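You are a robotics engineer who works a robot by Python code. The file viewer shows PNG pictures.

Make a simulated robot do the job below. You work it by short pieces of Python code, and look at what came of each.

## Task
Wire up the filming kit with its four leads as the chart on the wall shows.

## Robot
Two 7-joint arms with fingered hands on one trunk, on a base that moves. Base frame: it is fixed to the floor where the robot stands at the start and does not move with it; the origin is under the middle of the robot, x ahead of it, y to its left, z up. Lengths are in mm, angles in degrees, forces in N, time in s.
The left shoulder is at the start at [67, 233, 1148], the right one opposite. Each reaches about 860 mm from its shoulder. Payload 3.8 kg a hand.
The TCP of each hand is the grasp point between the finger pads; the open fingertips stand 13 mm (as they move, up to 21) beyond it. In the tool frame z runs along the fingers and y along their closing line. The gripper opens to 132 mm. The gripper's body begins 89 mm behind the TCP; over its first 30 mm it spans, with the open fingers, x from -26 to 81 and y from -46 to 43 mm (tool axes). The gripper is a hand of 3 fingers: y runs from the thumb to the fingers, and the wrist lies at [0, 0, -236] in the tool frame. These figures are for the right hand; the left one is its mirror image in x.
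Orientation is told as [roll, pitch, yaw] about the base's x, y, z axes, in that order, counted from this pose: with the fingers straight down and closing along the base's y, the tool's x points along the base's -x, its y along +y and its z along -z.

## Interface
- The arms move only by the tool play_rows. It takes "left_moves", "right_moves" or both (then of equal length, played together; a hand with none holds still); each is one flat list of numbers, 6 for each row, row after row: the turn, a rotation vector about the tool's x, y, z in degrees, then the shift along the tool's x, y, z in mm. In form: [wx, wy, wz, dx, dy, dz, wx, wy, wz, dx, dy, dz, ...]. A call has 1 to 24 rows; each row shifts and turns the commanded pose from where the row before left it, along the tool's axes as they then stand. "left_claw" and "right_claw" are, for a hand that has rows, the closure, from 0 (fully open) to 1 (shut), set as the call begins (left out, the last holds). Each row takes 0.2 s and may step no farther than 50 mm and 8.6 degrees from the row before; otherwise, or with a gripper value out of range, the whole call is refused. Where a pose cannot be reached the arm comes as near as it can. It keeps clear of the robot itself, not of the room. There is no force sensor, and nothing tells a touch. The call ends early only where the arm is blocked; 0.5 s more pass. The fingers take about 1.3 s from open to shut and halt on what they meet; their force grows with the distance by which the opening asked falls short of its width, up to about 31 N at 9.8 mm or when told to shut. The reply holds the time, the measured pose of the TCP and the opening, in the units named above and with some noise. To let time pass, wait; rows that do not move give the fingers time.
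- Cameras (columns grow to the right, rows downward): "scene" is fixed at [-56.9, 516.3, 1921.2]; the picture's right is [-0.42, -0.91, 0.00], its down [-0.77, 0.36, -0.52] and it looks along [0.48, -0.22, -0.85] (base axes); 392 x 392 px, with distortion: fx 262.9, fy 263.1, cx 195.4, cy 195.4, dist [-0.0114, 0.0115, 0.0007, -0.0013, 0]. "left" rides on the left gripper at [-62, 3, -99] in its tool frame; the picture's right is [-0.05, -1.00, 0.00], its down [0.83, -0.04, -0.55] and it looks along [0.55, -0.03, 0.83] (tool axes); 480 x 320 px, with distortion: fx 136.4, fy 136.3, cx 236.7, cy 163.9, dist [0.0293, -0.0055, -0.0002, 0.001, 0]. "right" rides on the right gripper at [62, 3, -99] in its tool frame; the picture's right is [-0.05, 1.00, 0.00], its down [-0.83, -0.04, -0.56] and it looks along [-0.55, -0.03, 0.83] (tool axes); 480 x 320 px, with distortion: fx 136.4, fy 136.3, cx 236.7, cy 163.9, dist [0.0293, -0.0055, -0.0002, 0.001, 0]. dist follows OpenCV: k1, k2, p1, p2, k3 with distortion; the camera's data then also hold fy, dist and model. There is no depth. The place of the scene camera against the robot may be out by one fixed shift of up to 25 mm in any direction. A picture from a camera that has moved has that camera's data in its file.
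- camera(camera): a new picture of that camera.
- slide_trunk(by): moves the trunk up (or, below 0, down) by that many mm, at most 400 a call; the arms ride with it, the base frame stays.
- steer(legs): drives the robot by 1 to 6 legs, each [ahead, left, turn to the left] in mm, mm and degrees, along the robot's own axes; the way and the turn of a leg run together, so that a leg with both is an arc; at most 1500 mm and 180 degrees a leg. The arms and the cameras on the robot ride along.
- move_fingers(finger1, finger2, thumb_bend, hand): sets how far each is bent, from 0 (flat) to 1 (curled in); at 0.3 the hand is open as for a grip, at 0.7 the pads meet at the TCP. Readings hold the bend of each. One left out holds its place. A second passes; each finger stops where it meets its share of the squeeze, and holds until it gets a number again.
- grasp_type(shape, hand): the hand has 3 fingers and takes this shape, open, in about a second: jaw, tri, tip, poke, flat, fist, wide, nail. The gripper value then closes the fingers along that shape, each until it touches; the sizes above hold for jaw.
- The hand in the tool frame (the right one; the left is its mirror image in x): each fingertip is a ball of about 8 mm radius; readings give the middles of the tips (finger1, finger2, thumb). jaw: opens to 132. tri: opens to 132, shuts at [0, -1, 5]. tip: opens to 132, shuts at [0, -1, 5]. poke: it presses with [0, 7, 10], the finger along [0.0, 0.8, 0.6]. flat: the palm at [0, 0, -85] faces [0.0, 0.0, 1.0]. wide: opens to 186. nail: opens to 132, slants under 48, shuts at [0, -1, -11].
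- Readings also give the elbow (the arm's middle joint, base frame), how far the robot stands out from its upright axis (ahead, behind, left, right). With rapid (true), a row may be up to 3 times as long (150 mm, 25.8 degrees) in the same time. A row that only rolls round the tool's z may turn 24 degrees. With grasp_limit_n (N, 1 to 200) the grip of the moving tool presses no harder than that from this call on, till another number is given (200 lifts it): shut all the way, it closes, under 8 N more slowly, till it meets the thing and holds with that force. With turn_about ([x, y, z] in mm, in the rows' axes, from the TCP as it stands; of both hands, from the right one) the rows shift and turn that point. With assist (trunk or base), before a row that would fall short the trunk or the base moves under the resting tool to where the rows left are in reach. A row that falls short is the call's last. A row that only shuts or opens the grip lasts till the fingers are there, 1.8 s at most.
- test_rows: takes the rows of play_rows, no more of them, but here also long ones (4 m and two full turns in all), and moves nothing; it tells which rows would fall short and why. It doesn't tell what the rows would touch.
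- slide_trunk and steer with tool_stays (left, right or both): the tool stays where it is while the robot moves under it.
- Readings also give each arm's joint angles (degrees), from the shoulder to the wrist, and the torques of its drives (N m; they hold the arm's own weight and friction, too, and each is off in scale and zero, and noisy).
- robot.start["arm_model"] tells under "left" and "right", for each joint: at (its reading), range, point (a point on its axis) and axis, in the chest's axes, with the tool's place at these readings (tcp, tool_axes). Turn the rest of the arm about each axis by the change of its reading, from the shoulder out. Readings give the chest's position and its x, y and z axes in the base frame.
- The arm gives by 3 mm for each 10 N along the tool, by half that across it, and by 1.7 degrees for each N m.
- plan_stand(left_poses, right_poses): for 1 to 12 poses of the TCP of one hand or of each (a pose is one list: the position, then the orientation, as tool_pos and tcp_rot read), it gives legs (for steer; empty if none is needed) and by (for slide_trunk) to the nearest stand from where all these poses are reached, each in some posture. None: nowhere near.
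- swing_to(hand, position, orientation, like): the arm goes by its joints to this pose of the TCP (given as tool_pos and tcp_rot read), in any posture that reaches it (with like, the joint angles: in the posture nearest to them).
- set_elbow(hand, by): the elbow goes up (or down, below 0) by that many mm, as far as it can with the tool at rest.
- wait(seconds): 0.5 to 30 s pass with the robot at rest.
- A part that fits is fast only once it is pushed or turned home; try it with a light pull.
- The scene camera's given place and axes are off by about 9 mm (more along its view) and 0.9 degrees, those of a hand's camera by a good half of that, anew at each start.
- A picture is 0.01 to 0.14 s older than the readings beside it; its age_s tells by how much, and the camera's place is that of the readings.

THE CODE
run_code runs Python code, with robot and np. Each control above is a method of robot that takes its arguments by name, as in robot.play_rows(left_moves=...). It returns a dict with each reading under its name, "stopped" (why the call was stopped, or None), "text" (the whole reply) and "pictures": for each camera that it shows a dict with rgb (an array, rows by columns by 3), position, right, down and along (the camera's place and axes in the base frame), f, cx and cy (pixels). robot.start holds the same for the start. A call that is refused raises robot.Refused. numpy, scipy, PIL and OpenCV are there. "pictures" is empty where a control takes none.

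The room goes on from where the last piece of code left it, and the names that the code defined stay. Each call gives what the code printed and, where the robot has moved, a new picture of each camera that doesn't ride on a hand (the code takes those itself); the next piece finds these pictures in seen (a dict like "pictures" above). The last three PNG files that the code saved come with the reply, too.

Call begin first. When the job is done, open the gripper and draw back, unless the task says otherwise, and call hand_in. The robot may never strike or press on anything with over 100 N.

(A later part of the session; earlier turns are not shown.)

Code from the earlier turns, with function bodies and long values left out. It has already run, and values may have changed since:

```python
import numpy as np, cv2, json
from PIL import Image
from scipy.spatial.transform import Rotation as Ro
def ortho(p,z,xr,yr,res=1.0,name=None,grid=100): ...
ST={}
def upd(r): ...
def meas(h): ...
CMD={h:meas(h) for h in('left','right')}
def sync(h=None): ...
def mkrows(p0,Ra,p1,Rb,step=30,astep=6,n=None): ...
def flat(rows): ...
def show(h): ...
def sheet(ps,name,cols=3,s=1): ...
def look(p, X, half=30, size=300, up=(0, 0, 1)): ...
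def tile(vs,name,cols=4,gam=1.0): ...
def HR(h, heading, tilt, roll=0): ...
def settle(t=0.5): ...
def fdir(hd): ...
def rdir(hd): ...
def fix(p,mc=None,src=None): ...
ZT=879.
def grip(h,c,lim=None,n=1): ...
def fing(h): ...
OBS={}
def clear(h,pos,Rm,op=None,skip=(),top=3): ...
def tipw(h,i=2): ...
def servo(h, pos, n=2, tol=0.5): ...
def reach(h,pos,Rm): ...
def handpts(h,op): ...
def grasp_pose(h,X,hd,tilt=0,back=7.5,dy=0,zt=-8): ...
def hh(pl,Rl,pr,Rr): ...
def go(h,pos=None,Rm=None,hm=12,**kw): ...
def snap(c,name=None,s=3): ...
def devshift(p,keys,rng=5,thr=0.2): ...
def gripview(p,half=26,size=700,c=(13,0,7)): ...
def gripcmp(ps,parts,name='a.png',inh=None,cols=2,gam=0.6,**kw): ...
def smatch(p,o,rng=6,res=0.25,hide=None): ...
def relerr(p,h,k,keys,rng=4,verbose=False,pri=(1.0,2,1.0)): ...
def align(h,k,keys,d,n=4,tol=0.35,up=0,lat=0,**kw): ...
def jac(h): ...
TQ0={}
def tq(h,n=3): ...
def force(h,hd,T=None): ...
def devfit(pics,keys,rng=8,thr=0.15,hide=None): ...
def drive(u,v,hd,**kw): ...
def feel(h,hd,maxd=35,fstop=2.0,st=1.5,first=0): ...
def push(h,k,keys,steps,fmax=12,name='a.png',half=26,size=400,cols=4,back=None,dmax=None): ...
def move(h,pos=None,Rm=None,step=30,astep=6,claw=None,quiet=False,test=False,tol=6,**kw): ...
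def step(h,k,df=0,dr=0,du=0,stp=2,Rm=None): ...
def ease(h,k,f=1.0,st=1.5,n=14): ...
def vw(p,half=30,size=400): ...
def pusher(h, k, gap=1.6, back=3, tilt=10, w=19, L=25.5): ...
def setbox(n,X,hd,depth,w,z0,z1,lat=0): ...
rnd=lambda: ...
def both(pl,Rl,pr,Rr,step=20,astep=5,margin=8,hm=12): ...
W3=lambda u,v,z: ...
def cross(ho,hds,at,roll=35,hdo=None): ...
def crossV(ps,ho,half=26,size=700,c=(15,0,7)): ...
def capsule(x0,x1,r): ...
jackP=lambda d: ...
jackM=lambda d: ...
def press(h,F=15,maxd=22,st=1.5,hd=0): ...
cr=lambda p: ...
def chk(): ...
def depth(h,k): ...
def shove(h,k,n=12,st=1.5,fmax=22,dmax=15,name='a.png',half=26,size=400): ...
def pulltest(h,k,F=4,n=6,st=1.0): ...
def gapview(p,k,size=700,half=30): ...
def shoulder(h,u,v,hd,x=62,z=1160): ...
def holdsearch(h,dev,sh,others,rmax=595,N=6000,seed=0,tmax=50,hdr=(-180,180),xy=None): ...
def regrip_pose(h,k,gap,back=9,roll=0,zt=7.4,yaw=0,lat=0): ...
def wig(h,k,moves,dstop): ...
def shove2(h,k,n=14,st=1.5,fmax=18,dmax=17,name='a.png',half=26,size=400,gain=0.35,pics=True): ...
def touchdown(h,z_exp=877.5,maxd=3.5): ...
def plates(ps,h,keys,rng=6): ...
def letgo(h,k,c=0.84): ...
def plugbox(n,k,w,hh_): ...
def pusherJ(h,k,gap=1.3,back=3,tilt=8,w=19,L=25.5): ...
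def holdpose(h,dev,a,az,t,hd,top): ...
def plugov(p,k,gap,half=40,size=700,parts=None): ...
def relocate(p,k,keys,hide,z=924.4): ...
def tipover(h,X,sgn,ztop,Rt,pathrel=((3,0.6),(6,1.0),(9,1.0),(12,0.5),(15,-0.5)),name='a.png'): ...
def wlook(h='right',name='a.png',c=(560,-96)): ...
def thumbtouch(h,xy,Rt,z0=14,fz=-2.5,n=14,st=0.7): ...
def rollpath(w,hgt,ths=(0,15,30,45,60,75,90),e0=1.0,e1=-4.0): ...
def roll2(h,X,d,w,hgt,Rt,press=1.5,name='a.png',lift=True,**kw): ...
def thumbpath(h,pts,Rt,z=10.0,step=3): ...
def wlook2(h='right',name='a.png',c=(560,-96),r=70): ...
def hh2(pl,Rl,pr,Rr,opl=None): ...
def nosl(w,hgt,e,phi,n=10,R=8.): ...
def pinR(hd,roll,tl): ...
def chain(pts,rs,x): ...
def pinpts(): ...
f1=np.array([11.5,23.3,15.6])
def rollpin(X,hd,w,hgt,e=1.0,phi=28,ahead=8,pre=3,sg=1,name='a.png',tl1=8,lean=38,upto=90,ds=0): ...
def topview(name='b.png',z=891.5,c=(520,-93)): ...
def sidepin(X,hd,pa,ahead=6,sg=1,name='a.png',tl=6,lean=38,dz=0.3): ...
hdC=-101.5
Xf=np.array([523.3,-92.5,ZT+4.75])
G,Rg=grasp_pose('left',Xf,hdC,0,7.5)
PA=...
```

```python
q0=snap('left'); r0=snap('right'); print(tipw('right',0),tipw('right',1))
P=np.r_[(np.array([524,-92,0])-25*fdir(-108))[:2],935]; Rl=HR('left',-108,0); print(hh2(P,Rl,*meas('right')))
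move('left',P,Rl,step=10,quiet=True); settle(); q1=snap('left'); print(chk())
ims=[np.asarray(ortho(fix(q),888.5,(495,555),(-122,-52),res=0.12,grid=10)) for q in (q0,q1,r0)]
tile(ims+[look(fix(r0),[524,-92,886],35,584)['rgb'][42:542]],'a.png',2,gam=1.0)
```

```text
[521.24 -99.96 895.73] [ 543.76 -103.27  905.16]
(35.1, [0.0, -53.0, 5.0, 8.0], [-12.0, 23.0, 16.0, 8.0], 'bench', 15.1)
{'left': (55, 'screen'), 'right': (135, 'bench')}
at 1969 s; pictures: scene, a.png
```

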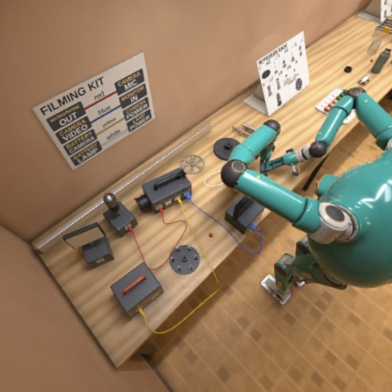

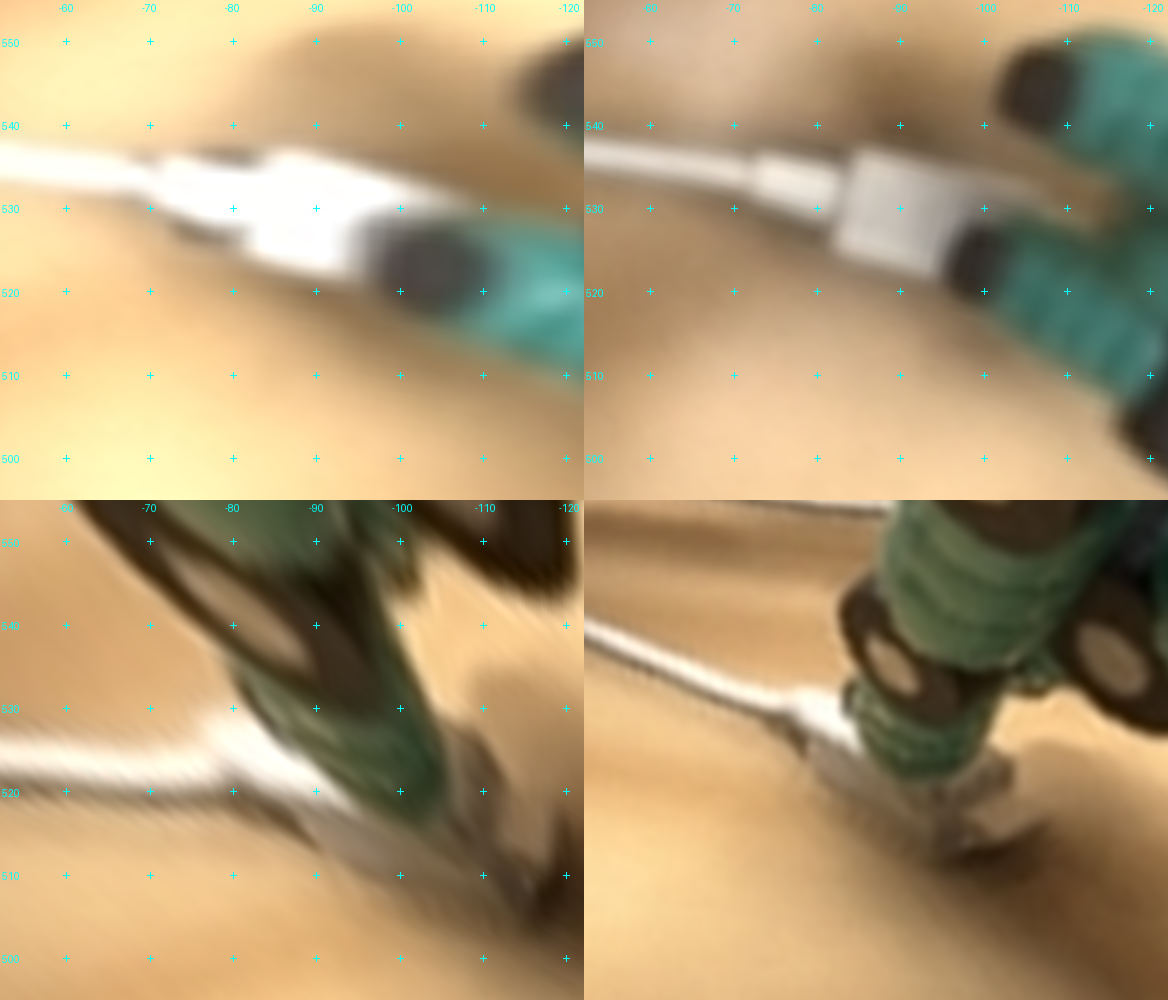

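```python
def ballroll(h,tip,Rn,n=5,dz=0):
    p0,R0=CMD[h]; c=p0+R0@tip; w=Ro.from_matrix(Rn@R0.T).as_rotvec()
    for i in range(1,n+1):
        wi=w*i/n; Ri=Ro.from_rotvec(wi).as_matrix()@R0; ci=c+np.cross(wi,[0,0,8.])+[0,0,dz*i/n]
        assert move(h,ci-Ri@tip,Ri,step=3,astep=2.5,quiet=True)
Rn=pinR(-101.5,45,-3); print(hh2(*meas('left'),CMD['right'][0]+CMD['right'][1]@f1-Rn@f1+[3,0,0],Rn))
ballroll('right',f1,Rn); settle(); q1=snap('left'); r0=snap('right'); print(tipw('right',0),tipw('right',1))
tile([np.asarray(ortho(fix(q1),888.5,(495,555),(-122,-52),res=0.12,grid=10)),look(fix(r0),[524,-92,886],35,584)['rgb'][42:542]],'a.png',2)
```

```text
(32.8, [0.0, -53.0, 5.0, 8.0], [-12.0, 30.0, -2.0, 10.0], 'bench', 5.1)
SHORT
right pos [ 530.5 -128.2  897.1] rpy [ 44.9  -2.1 -11.4] err [0.96 1.74 6.87] [ 0.85 -0.28  0.31] open 0.0 j [95.3, 60.1, -90.2, 129.4, 42.9, -37.4, 48.8] elb [546.6, -571.1, 1157.7]
Traceback (most recent call last):
  File "code236", line 7, in <module>
    ballroll('right',f1,Rn); settle(); q1=snap('left'); r0=snap('right'); print(tipw('right',0),tipw('right',1))
    ~~~~~~~~^^^^^^^^^^^^^^^
  File "code236", line 5, in ballroll
    assert move(h,ci-Ri@tip,Ri,step=3,astep=2.5,quiet=True)
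           ~~~~^^^^^^^^^^^^^^^^^^^^^^^^^^^^^^^^^^^^^^^^^^^^
AssertionError
at 1975 s; pictures: scene
```

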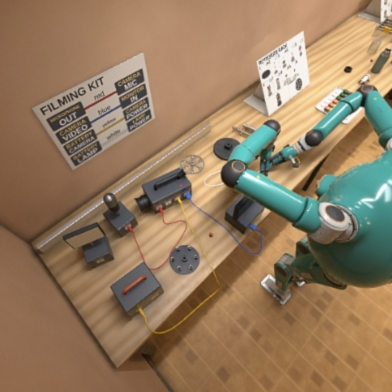

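```python
settle(); show('right'); print(force('right',0)); fing('right'); q1=snap('left'); r0=snap('right'); print(tipw('right',0),tipw('right',1),tipw('right',2))
tile([np.asarray(ortho(fix(q1),888.5,(495,555),(-122,-52),res=0.12,grid=10)),look(fix(r0),[524,-92,886],35,584)['rgb'][42:542],look(fix(q1),[524,-125,895],70,584)['rgb'][42:542],look(fix(r0),[524,-135,890],70,584)['rgb'][42:542]],'a.png',2)
```

```text
right pos [ 530.5 -128.2  897.4] rpy [ 44.9  -2.  -11.4] err [0.96 1.74 7.17] [ 0.87 -0.18  0.31] open 0.0 j [95.3, 60.1, -90.2, 129.4, 43.0, -37.3, 48.8] elb [545.6, -569.8, 1157.0]
[ -2.05   3.71 -12.64]
right flat open 0.0 bend [0.62, 0.58, 0.16] tips [[12.0, 14.0, 15.3], [-11.2, 21.1, 15.8], [-0.7, 20.3, 2.5]]
[ 522.87 -105.53  896.03] [ 546.5  -104.8   901.49] [ 533.95 -112.43  909.98]
at 1976 s; pictures: scene, a.png
```

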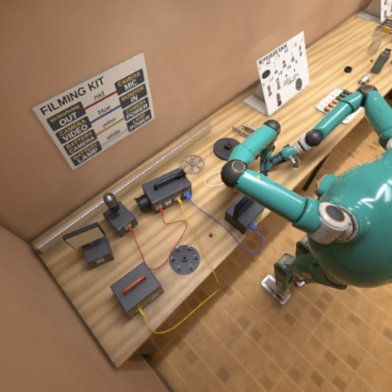

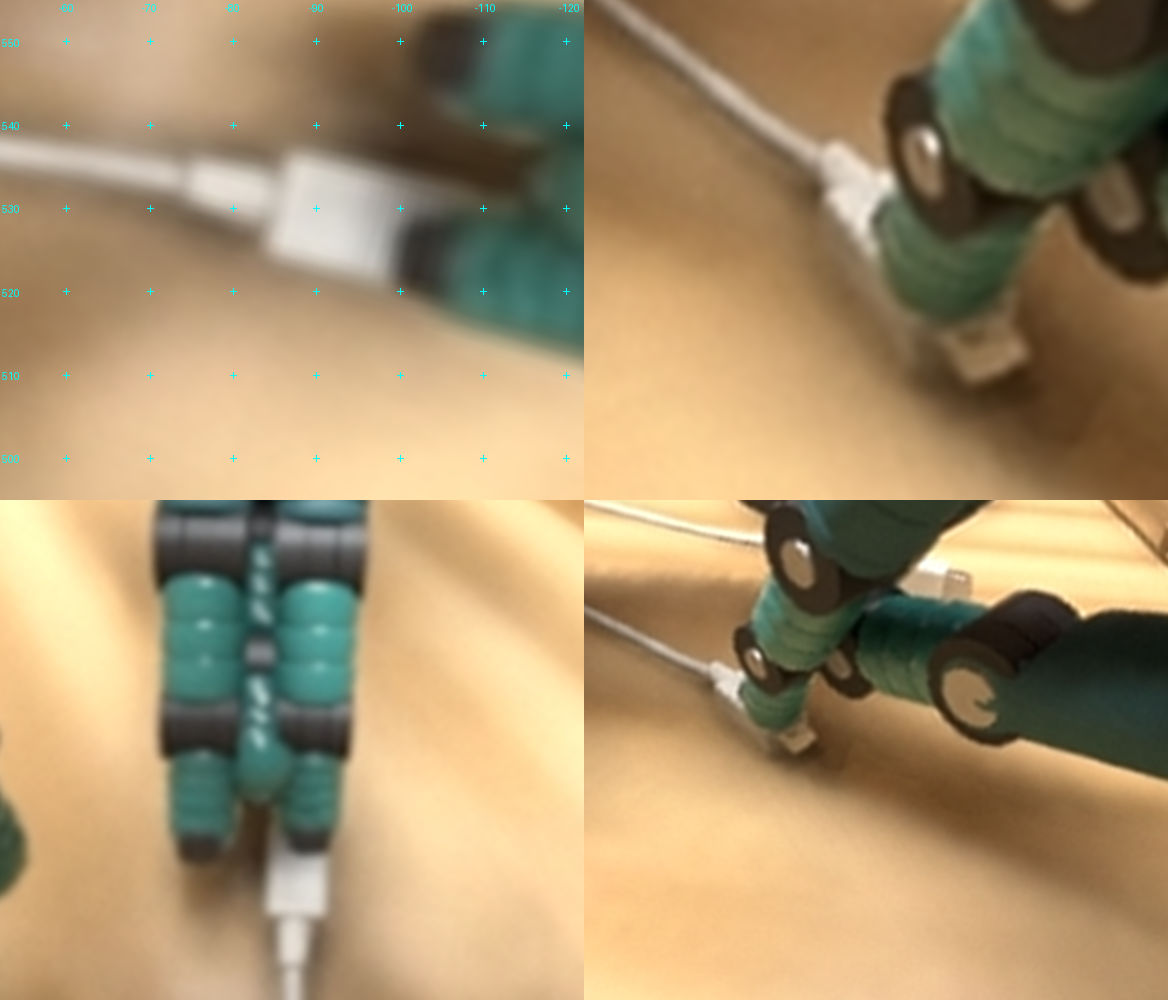

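```python
h='left'; hdC=-104; Xf=np.array([527.7,-97.9,ZT+4.75])
def pinpts():
    t=np.array(ST['right_fingertips']); rs=(11,9.5,8); out=[]
    for i,x in ((0,12),(1,-12)):
        e=t[i,1]-23; out.append(chain([(30,-90),(38+0.6*e,-27),(30+0.85*e,-2),(t[i,1],t[i,2])],rs,x))
    return np.r_[out[0],out[1],chain([(-30,-90),(-18,-27),(3,-10),(21,2)],rs,0),handpts('right',0)[36:]]
G,Rg=grasp_pose(h,Xf,hdC,0,8.3); G[2]=876.5
grip(h,0.78); fing(h)
for b,z in ((16,40),(16,20),(16,5),(16,0),(8,1),(0,1)): print(b,z,hh2(G-b*fdir(hdC)+[0,0,z],Rg,*meas('right')))
P=G-16*fdir(hdC); move(h,P+[0,0,40],Rg,step=8,quiet=True); move(h,P+[0,0,14],step=5,quiet=True); servo(h,P+[0,0,14]); settle(); p=snap(h); print(chk())
tile([np.asarray(ortho(fix(p),888.5,(490,566),(-122,-40),res=0.12,grid=10)),look(fix(p),[529,-88,886],42,684)['rgb'][25:659]],'a.png',2)
```

```text
left nail open 31.2 bend [0.66, 0.66, 0.49] tips [[-12.1, 24.0, -11.0], [12.1, 23.6, -11.0], [-0.1, -25.8, -11.8]]
16 40 (17.5, [0.0, -24.0, -11.0, 8.0], [-12.0, 28.0, -2.0, 10.0], 'bench', 13.8)
16 20 (11.3, [0.0, -24.0, -11.0, 8.0], [-12.0, 21.0, 16.0, 8.0], 'bench', 13.8)
16 5 (12.1, [0.0, -24.0, -11.0, 8.0], [-12.0, 21.0, 16.0, 8.0], 'bench', 13.8)
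16 0 (14.1, [0.0, -24.0, -11.0, 8.0], [-12.0, 21.0, 16.0, 8.0], 'bench', 13.8)
8 1 (6.8, [0.0, -24.0, -11.0, 8.0], [-12.0, 21.0, 16.0, 8.0], 'bench', 13.8)
0 1 (1.0, [0.0, -24.0, -11.0, 8.0], [-12.0, 21.0, 16.0, 8.0], 'bench', 13.8)
{'left': (35, 'screen'), 'right': (134, 'bench')}
at 1982 s; pictures: scene, a.png
```

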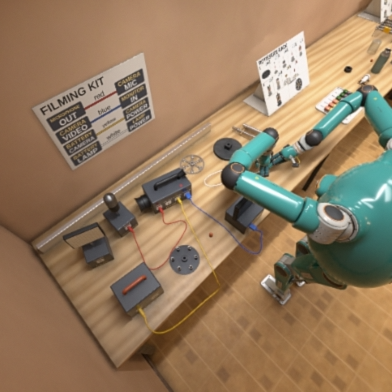

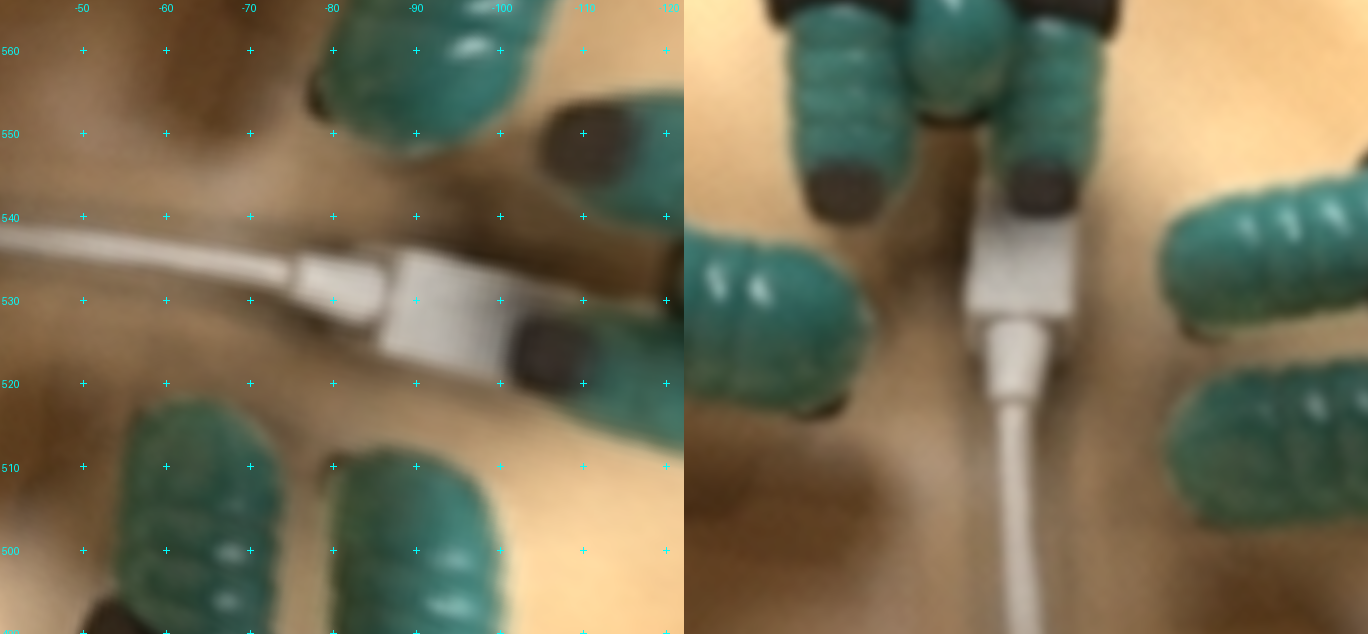

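```python
Xf=np.array([527.0,-99.0,ZT+4.75]); hdC=-104.5
G,Rg=grasp_pose(h,Xf,hdC,0,8.0); P=G-15*fdir(hdC); P[2]=meas(h)[0][2]
move(h,CMD[h][0]+(P-meas(h)[0]),Rg,quiet=True)
touchdown(h,876.5); zt=CMD[h][0][2]; move(h,CMD[h][0]+[0,0,2.0],quiet=True)
V=lambda: look(fix(snap('left')),[528,-96,886],36,440); vs=[V()]
move(h,CMD[h][0]+15*fdir(hdC),step=2,quiet=True); settle(); vs.append(V()); print(meas(h)[0],G,force(h,0))
r0=snap('right'); vs.append(look(fix(r0),[526,-98,886],36,440))
tile(vs,'a.png',3,gam=0.7); print(chk())
```

```text
[(880.2, 879.4, -1.0), (879.2, 879.1, -0.1), (878.2, 878.7, -1.0), (877.2, 879.1, -0.2), (876.2, 876.1, -2.1), (875.2, 877.5, -4.1)]
[530.5 -90.7 877.2] [529.   -91.25 875.75] [ 0.22  0.12 -1.08]
{'left': (29, 'screen'), 'right': (135, 'bench')}
at 1992 s; pictures: scene, a.png
```

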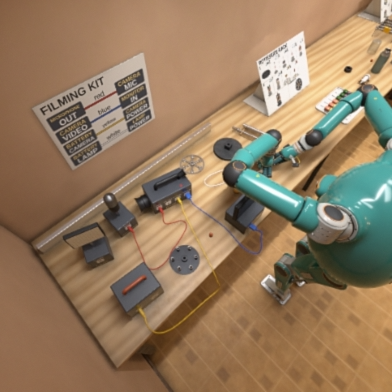

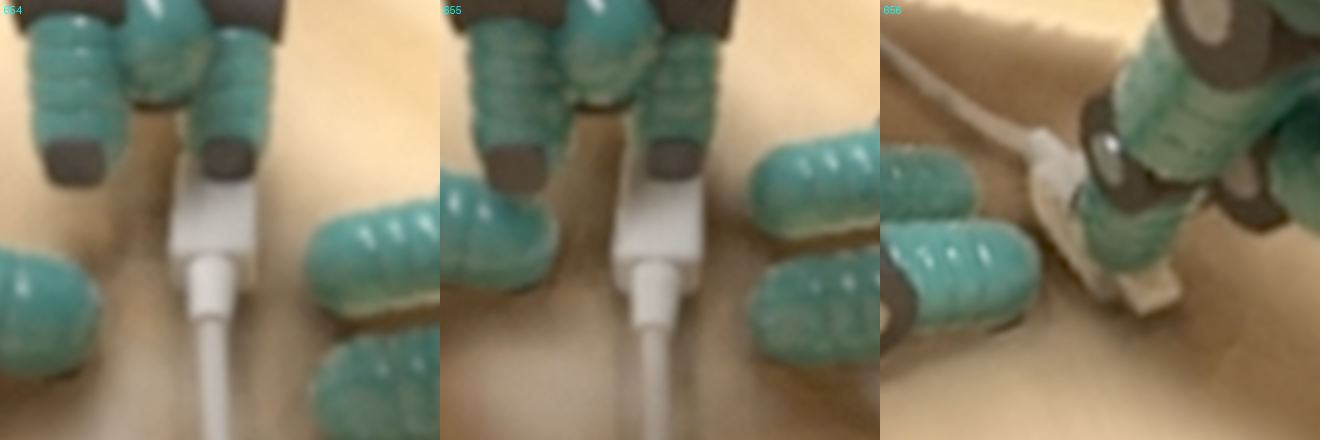

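```python
move(h,CMD[h][0]+[-0.6,0,-1.3],quiet=True); vs=[V()]
grip(h,1,lim=6); settle(1.5); fing(h); settle(1); vs.append(V()); r0=snap('right'); vs.append(look(fix(r0),[526,-98,886],36,440))
tile(vs,'a.png',3,gam=0.7); fing('right')
```

```text
left nail open 12.4 bend [0.72, 0.71, 0.58] tips [[-11.7, 13.1, -11.2], [12.1, 17.2, -10.5], [0.7, -12.2, -12.7]]
right flat open 0.0 bend [0.64, 0.58, 0.16] tips [[12.2, 10.7, 14.0], [-12.3, 19.7, 16.2], [0.0, 22.4, 1.9]]
at 1996 s; pictures: scene, a.png
```

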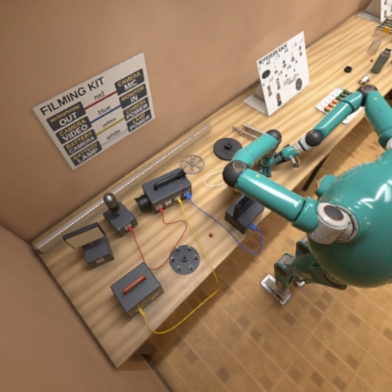

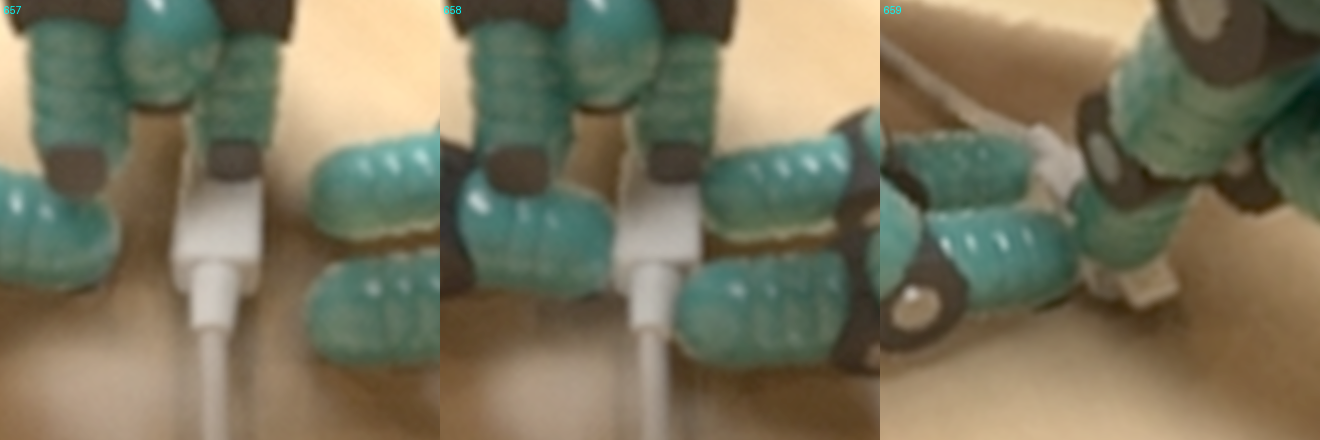

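```python
grip(h,1,lim=12); settle(1); fing(h); vs=[V()]
upd(robot.play_rows(right_moves=flat(mkrows(*CMD['right'],CMD['right'][0]+[0,0,18]+3*fdir(hdC),CMD['right'][1],n=1)))); sync('right')
move('right',CMD['right'][0]+[0,0,10]+70*fdir(hdC),step=12,quiet=True); settle(); fing(h); vs.append(V())
move(h,CMD[h][0]+[0,0,16],step=4,quiet=True); settle(); fing(h); p=snap(h); vs.append(look(fix(p),p['tp']+[0,0,8]+6*fdir(hdC),36,440))
r0=snap('right'); vs.append(look(fix(r0),p['tp']+[0,0,8]+6*fdir(hdC),36,440))
tile(vs,'a.png',2,gam=0.8)
```

```text
left nail open 10.0 bend [0.73, 0.72, 0.88] tips [[-11.8, 11.1, -12.0], [12.7, 13.3, -12.1], [-0.1, -11.5, -13.3]]
left nail open 9.3 bend [0.73, 0.72, 0.88] tips [[-11.8, 11.1, -12.0], [12.7, 13.3, -12.1], [0.8, -10.7, -12.9]]
left nail open 9.2 bend [0.73, 0.72, 0.88] tips [[-11.8, 11.1, -12.0], [12.7, 13.3, -12.1], [0.8, -10.7, -12.9]]
at 2003 s; pictures: scene, a.png
```

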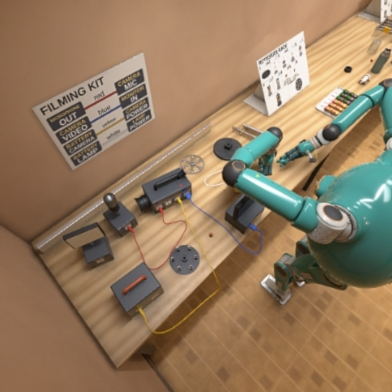

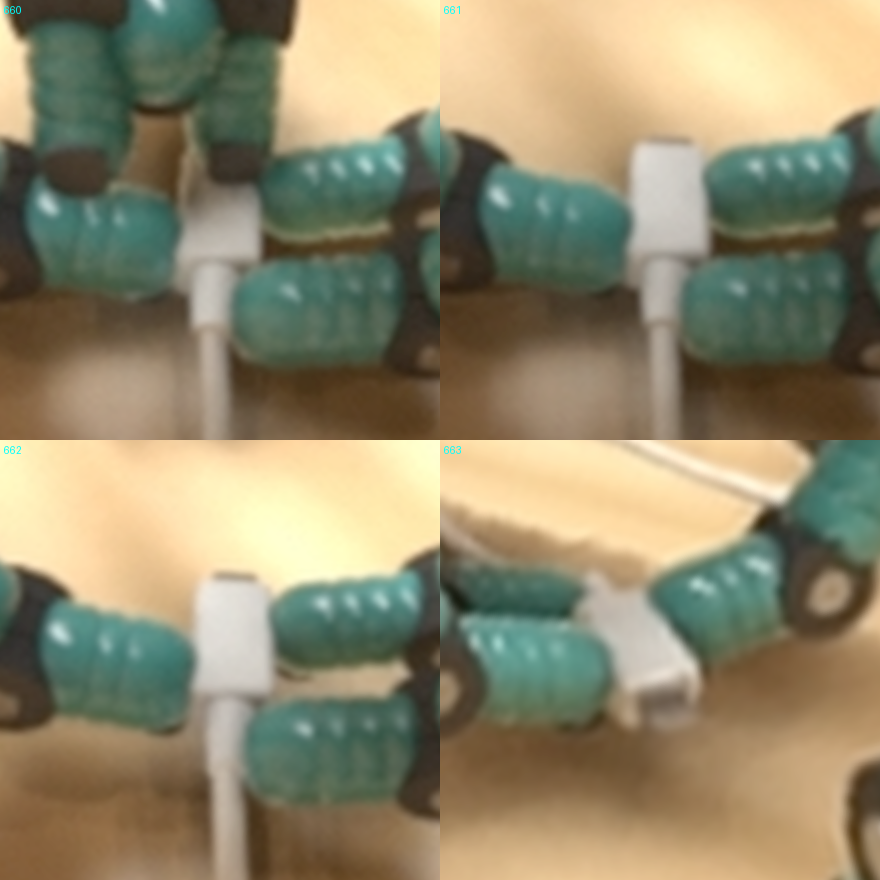

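```python
upd(robot.grasp_type(shape='nail',hand='right')); settle(1)
go('right',[580,-210,980],HR('right',0,0,0),quiet=True); go('right',[640,-190,960],HR('right',0,10,0),quiet=True); print(chk())
vs=[];ws=[]
for P,hd_ in (([540,-80,950],-100),([575,-50,1010],-95),([600,0,1050],-90),([610,50,1080],-90)):
    go('left',P,HR('left',hd_,0),step=8,quiet=True); settle(1); r=snap('right'); vs.append(look(fix(r),[612,-90,886],50,400)); ws.append(look(fix(r),[600,50,950],260,400)); fing('left')
print(chk()); tile(vs+ws,'a.png',4,gam=1.0)
```

```text
Traceback (most recent call last):
  File "code242", line 2, in <module>
    go('right',[580,-210,980],HR('right',0,0,0),quiet=True); go('right',[640,-190,960],HR('right',0,10,0),quiet=True); print(chk())
    ~~^^^^^^^^^^^^^^^^^^^^^^^^^^^^^^^^^^^^^^^^^^^^^^^^^^^^^
  File "code69", line 16, in go
    if d<hm: raise RuntimeError('hands too near %.1f'%d)
             ^^^^^^^^^^^^^^^^^^^^^^^^^^^^^^^^^^^^^^^^^^^
RuntimeError: hands too near 5.9
at 2005 s; pictures: scene
```

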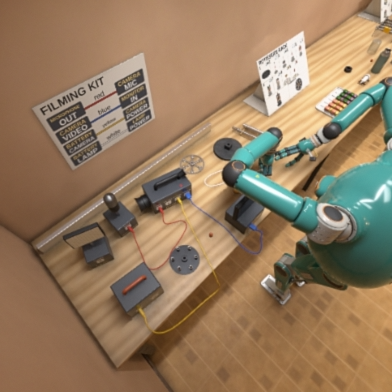

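```python
show('right'); fing('right'); print(tipw('right',2))
move('right',CMD['right'][0]+[0,-30,60],step=10,quiet=True); settle(1); fing('right'); fing('left')
go('right',[580,-250,1000],HR('right',0,0,0),quiet=True); go('right',[660,-215,960],HR('right',0,10,0),quiet=True); print(chk())
vs=[];ws=[]
for P,hd_ in (([540,-70,950],-100),([575,-40,1010],-95),([600,0,1050],-90),([610,50,1080],-90)):
    go('left',P,HR('left',hd_,0),step=8,quiet=True); settle(1); r=snap('right'); vs.append(look(fix(r),[612,-90,886],50,400)); ws.append(look(fix(r),[600,50,950],260,400)); fing('left')
print(chk()); tile(vs+ws,'a.png',4,gam=1.0)
```

```text
right pos [ 511.  -193.7  930.7] rpy [ 45.1  -2.9 -10.9] err [-1.07  7.37 14.  ] [ 0.63 -0.94  0.73] open 126.5 j [100.7, 75.6, -93.1, 141.5, 46.9, -34.1, 46.0] elb [507.5, -638.4, 1195.7]
right nail open 126.5 bend [0.3, 0.3, 0.34] tips [[12.1, 74.3, 6.8], [-11.8, 73.7, 6.4], [0.0, -51.4, 7.6]]
[ 507.23 -224.44  888.98]
right nail open 132.0 bend [0.3, 0.3, 0.26] tips [[11.2, 73.9, 5.5], [-11.8, 73.7, 6.4], [-0.1, -75.0, 4.6]]
left nail open 9.2 bend [0.73, 0.72, 0.88] tips [[-11.9, 11.9, -11.8], [12.7, 13.3, -12.1], [0.8, -10.7, -12.9]]
{'left': (32, 'screen'), 'right': (161, 'sign')}
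left nail open 9.2 bend [0.73, 0.72, 0.88] tips [[-11.9, 11.9, -11.8], [12.7, 13.3, -12.1], [0.8, -10.7, -12.9]]
left nail open 9.2 bend [0.73, 0.72, 0.88] tips [[-11.9, 11.9, -11.8], [12.7, 13.3, -12.1], [0.8, -10.7, -12.9]]
left nail open 9.2 bend [0.73, 0.72, 0.88] tips [[-11.9, 11.9, -11.8], [12.7, 13.3, -12.1], [0.8, -10.7, -12.9]]
left nail open 9.2 bend [0.73, 0.72, 0.88] tips [[-11.9, 11.9, -11.8], [12.7, 13.3, -12.1], [0.8, -10.7, -12.9]]
{'left': (97, 'screen'), 'right': (160, 'sign')}
at 2024 s; pictures: scene, a.png
```

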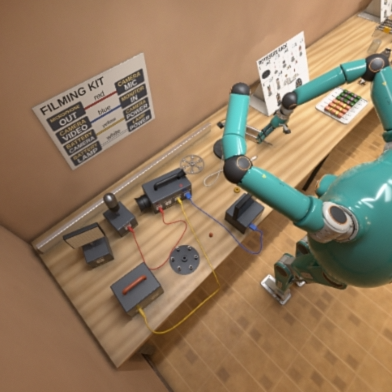

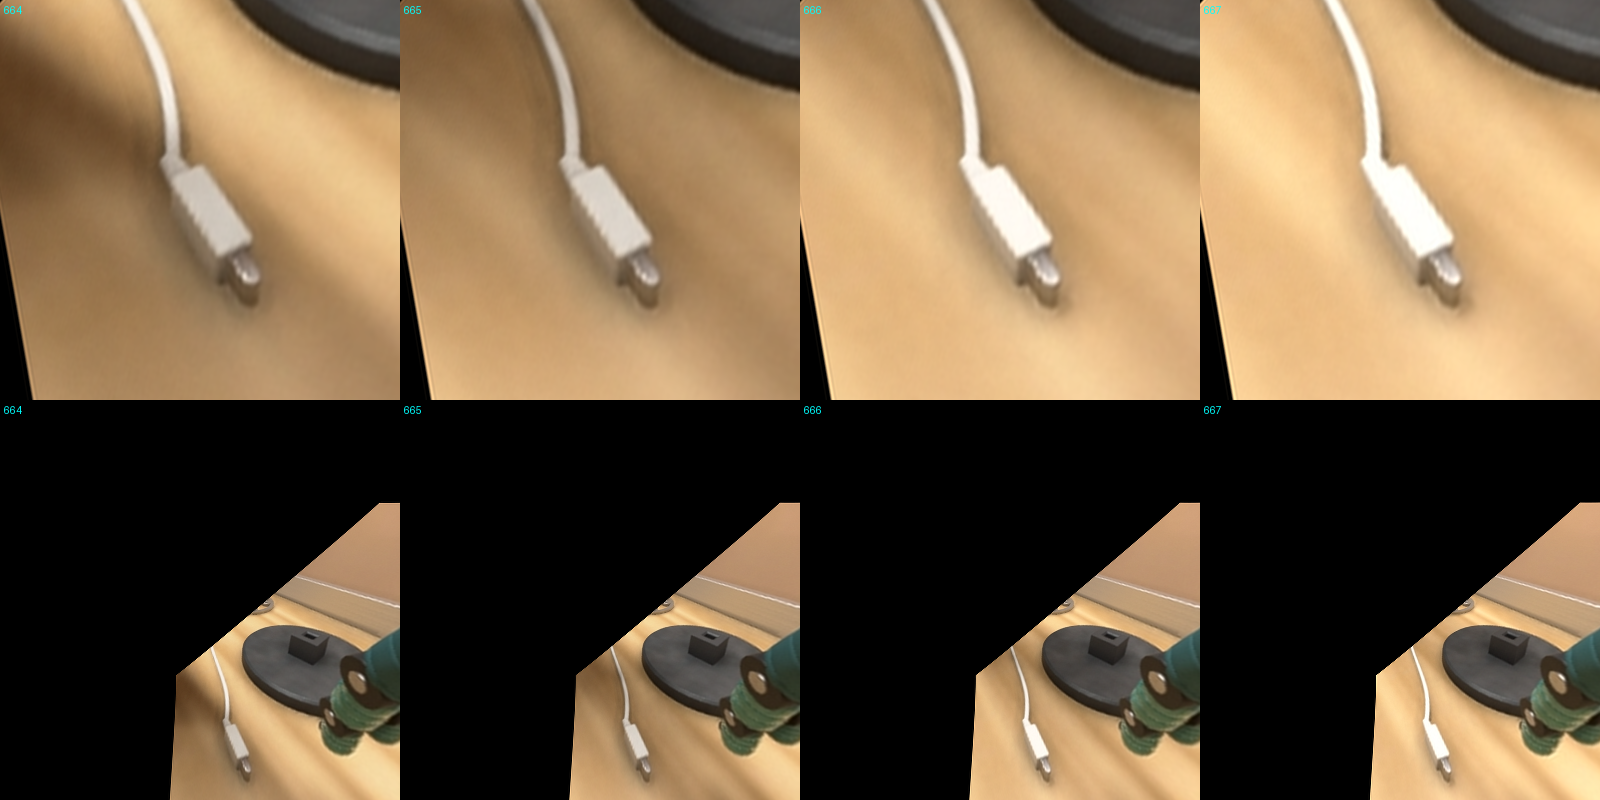

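```python
sc=snap('scene'); l=snap('left')
go('right',[560,-230,1000],HR('right',60,35,0),quiet=True); settle(); r=snap('right'); print(chk())
tile([look(fix(sc),[590,60,950],260,640),look(fix(r),[600,80,960],260,640),np.asarray(Image.fromarray(np.asarray(l['rgb']).astype(np.uint8)).resize((960,640),Image.LANCZOS))[:,160:800]],'a.png',3)
```

```text
{'left': (95, 'screen'), 'right': (243, 'sign')}
at 2028 s; pictures: scene, a.png
```

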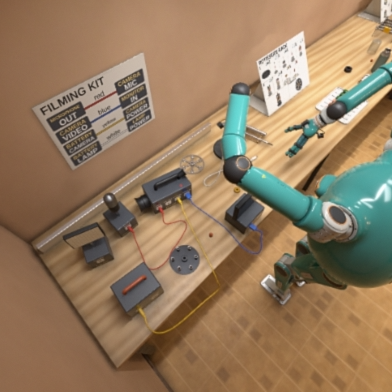

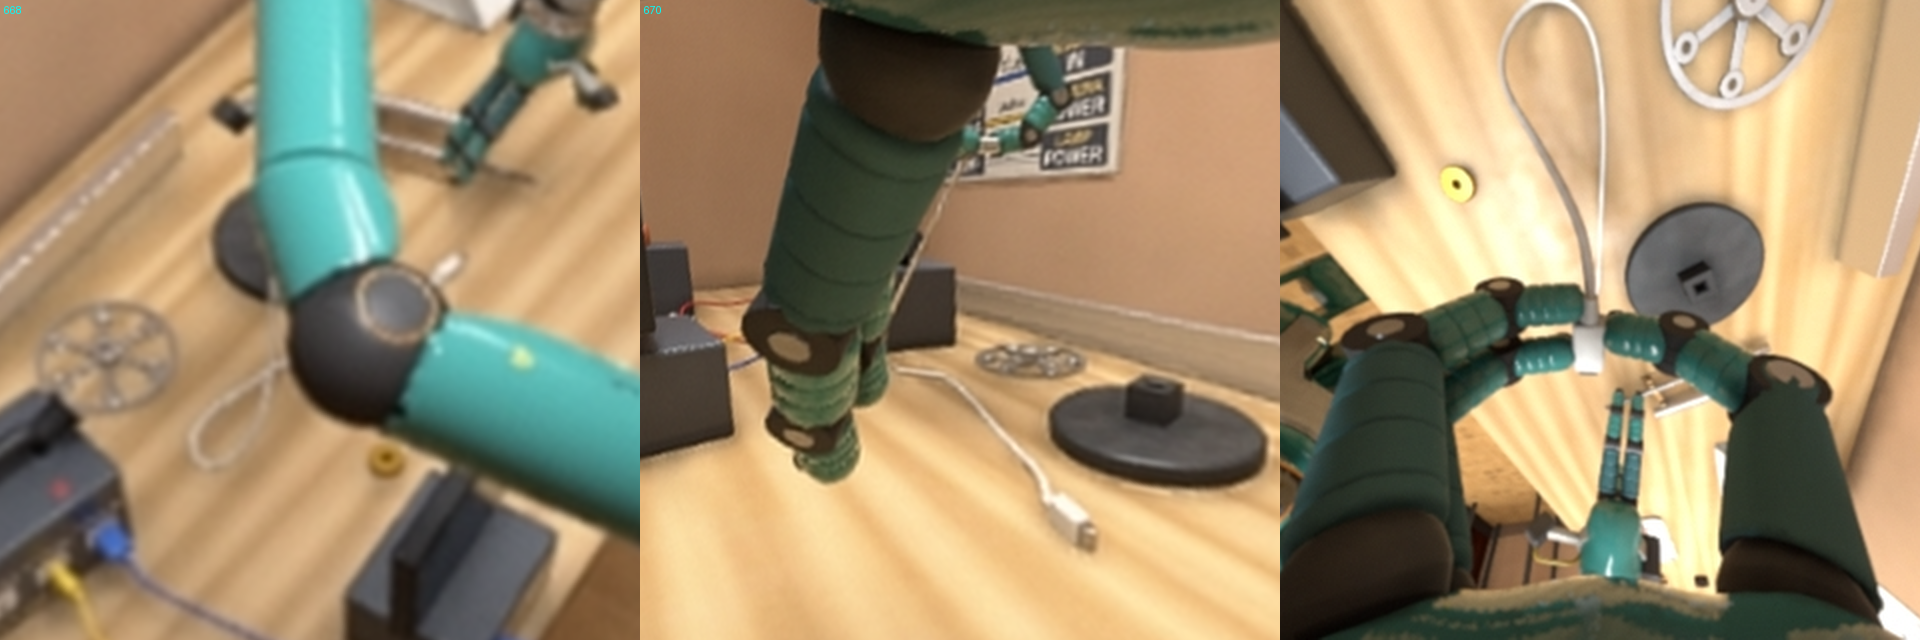

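```python
go('right',[520,-190,1000],HR('right',20,45,0),quiet=True); settle(); print(chk())
vs=[];ws=[]
for P,hd_ in (([615,70,1130],-90),([620,80,1170],-90),([630,80,1200],-90),([640,60,1230],-90)):
    go('left',P,HR('left',hd_,0),step=8,quiet=True); settle(1); r=snap('right'); vs.append(look(fix(r),[612,-90,886],50,400)); ws.append(look(fix(r),[610,80,980],300,400))
fing('left'); print(chk()); l=snap('left'); tile(vs+ws,'a.png',4,gam=1.0); sheet([l,r],'b.png',2,1.5)
```

```text
Traceback (most recent call last):
  File "code245", line 1, in <module>
    go('right',[520,-190,1000],HR('right',20,45,0),quiet=True); settle(); print(chk())
    ~~^^^^^^^^^^^^^^^^^^^^^^^^^^^^^^^^^^^^^^^^^^^^^^^^^^^^^^^^
  File "code69", line 17, in go
    return _go(h,pos,Rm,**kw)
  File "code36", line 32, in go
    if not ok: raise RuntimeError(t)
               ^^^^^^^^^^^^^^^^^^^^^
RuntimeError: right hand would fall short: row 5, 6, 7 (row 5: joint 1, 3, 4 at its end (1 is at the shoulder); short by 7.0 mm and 5.0 degrees; another posture of the arm reaches the last pose; with assist the robot looks for a place from which the rows are in reach)
right fingertips at the last pose, as now bent (base frame): [[491.0, -121.0, 988.0], [507.0, -115.0, 1004.0], [549.0, -259.0, 997.0]]
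at 2028 s; pictures: scene
```

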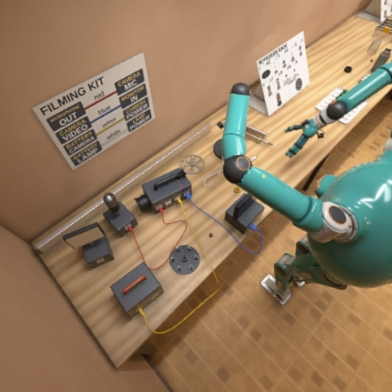

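```python
go('right',[590,-200,1000],HR('right',45,40,0),quiet=True); settle(); print(chk())
vs=[];ws=[]
for P,hd_ in (([615,70,1130],-90),([620,80,1170],-90),([630,80,1200],-90),([640,60,1230],-90)):
    go('left',P,HR('left',hd_,0),step=8,quiet=True); settle(1); r=snap('right'); vs.append(look(fix(r),[612,-90,886],50,400)); ws.append(look(fix(r),[610,80,980],300,400))
fing('left'); print(chk()); l=snap('left'); tile(vs+ws,'a.png',4,gam=1.0); sheet([l,r],'b.png',2,1.5)
```

```text
{'left': (98, 'screen'), 'right': (250, 'sign')}
left nail open 9.1 bend [0.73, 0.72, 0.88] tips [[-11.9, 11.9, -11.8], [12.7, 13.3, -12.1], [0.8, -10.7, -12.9]]
{'left': (139, 'screen'), 'right': (250, 'sign')}
at 2040 s; pictures: scene, a.png, b.png
```

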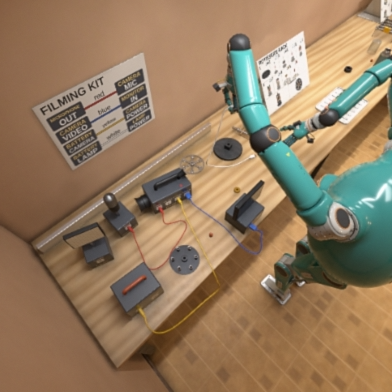

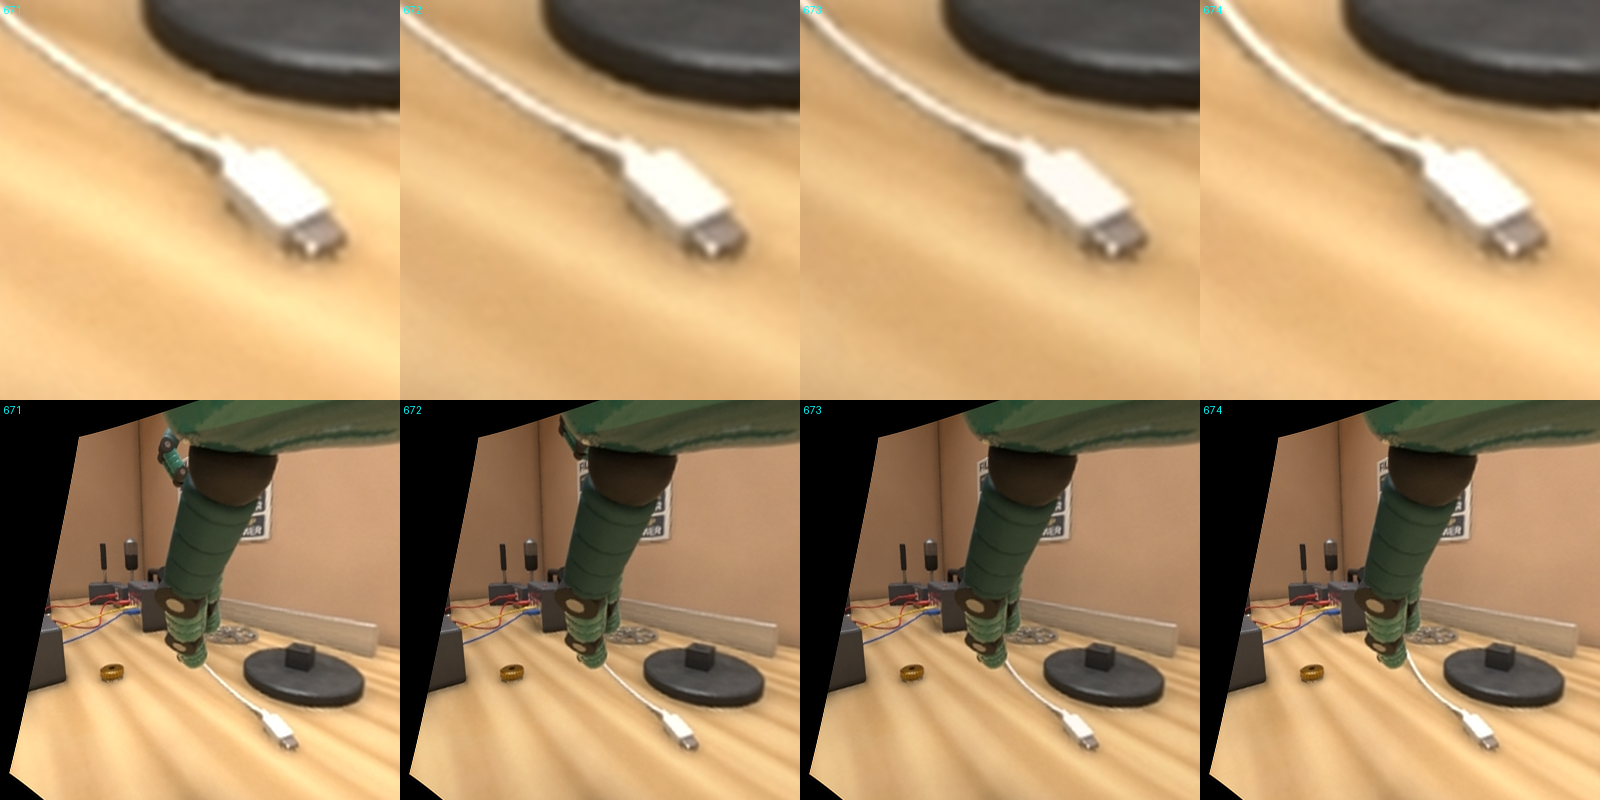

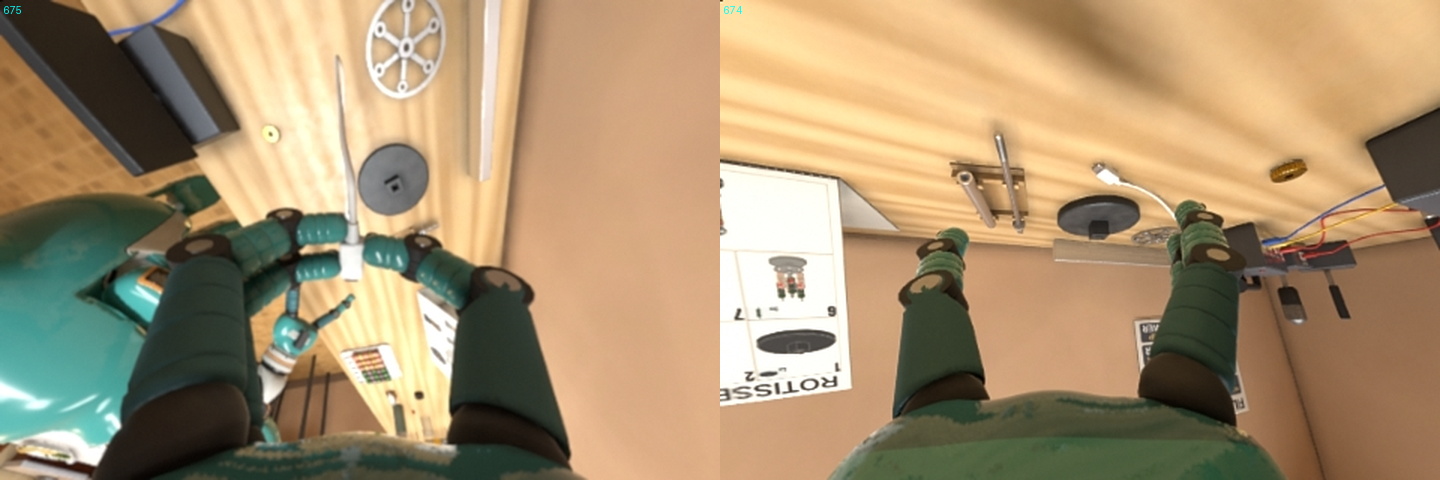

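```python
go('left',[635,70,1200],HR('left',-90,0),step=8,quiet=True)
go('right',[610,-105,935],HR('right',5,35,0),quiet=True,margin=5); settle(); r1=snap('right')
go('right',[670,-105,975],HR('right',5,0,0),quiet=True,margin=5); settle(); r2=snap('right'); print(chk())
I=ortho(fix(r2),888.5,(580,660),(-135,-45),res=0.13,grid=10)
tile([np.asarray(I),look(fix(r1),[620,-90,886],45,I.width)['rgb'][:I.height]],'a.png',2)
```

```text
{'left': (134, 'screen'), 'right': (162, 'sign')}
at 2046 s; pictures: scene, a.png
```

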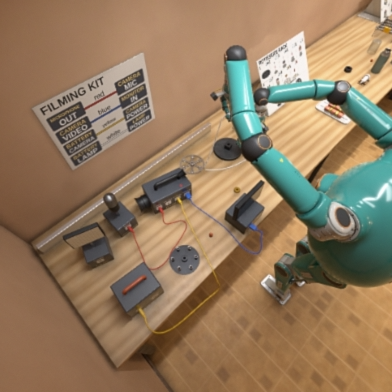

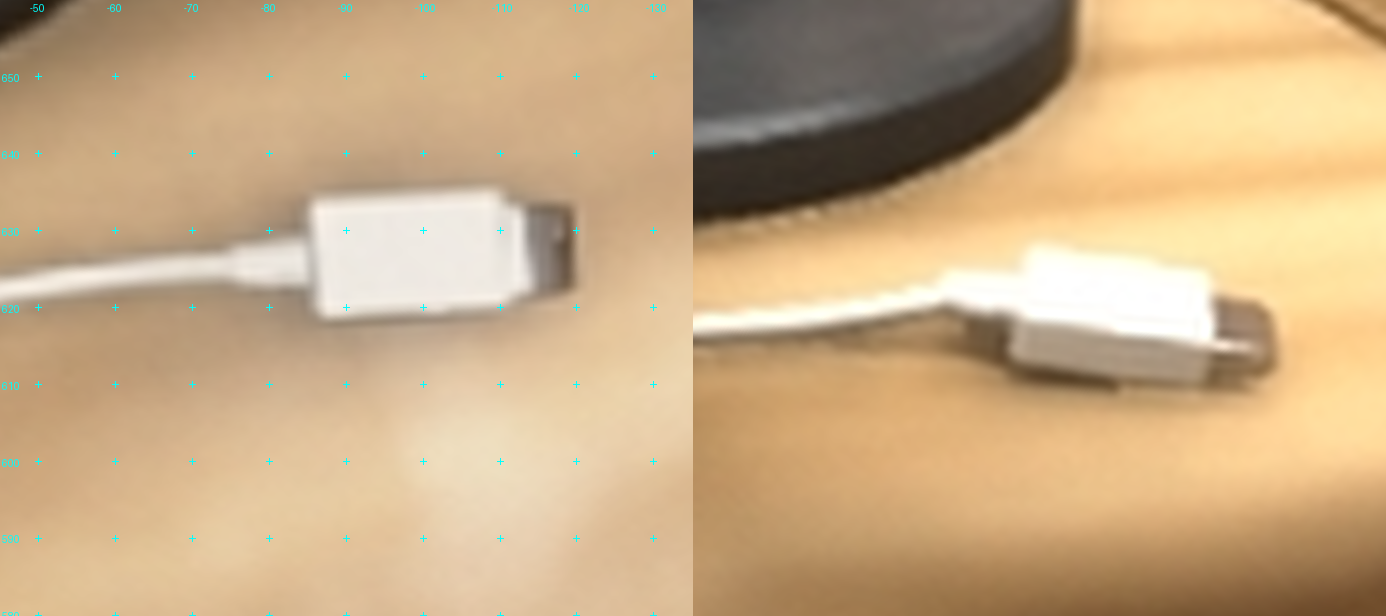

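```python
ortho(fix(r2),888,(560,800),(-170,90),res=0.3,grid=20,name='a.png')
XA=np.array([627,-97.8,ZT+6.5]); hdA=-87
G,Rg=grasp_pose('right',XA,hdA,0,7.5); G[2]=877
print(clear('right',G,Rg,op=28,skip=('bench',)),OBS['disc2'])
print(reach('right',G+[0,0,100],Rg)); print(hh(*meas('left'),G+[0,0,100],Rg)); show('right')
```

```text
[(-18.9, 'disc2'), (51.9, 'rack'), (74.3, 'rod')] {'c': array([725. , -10. , 904.5]), 'R': array([[1., 0., 0.],
       [0., 1., 0.],
       [0., 0., 1.]]), 'h': array([75. , 75. , 25.5])}
(True, 'every row is in reach\nright fingertips at the last pose, as now bent (base frame): [[701.0, -74.0, 971.0], [702.0, -98.0, 970.0], [552.0, -94.0, 972.0]]')
91.89923382461131
right pos [ 670.2 -103.3  975.1] rpy [-0.3  0.2  5.1] err [0.2 1.7 0.1] [-0.32  0.17  0.1 ] open 132.0 j [118.6, 28.6, -93.5, 60.2, 111.6, -82.6, -26.7] elb [537.1, -369.6, 1239.8]
at 2046 s; pictures: scene, a.png
```

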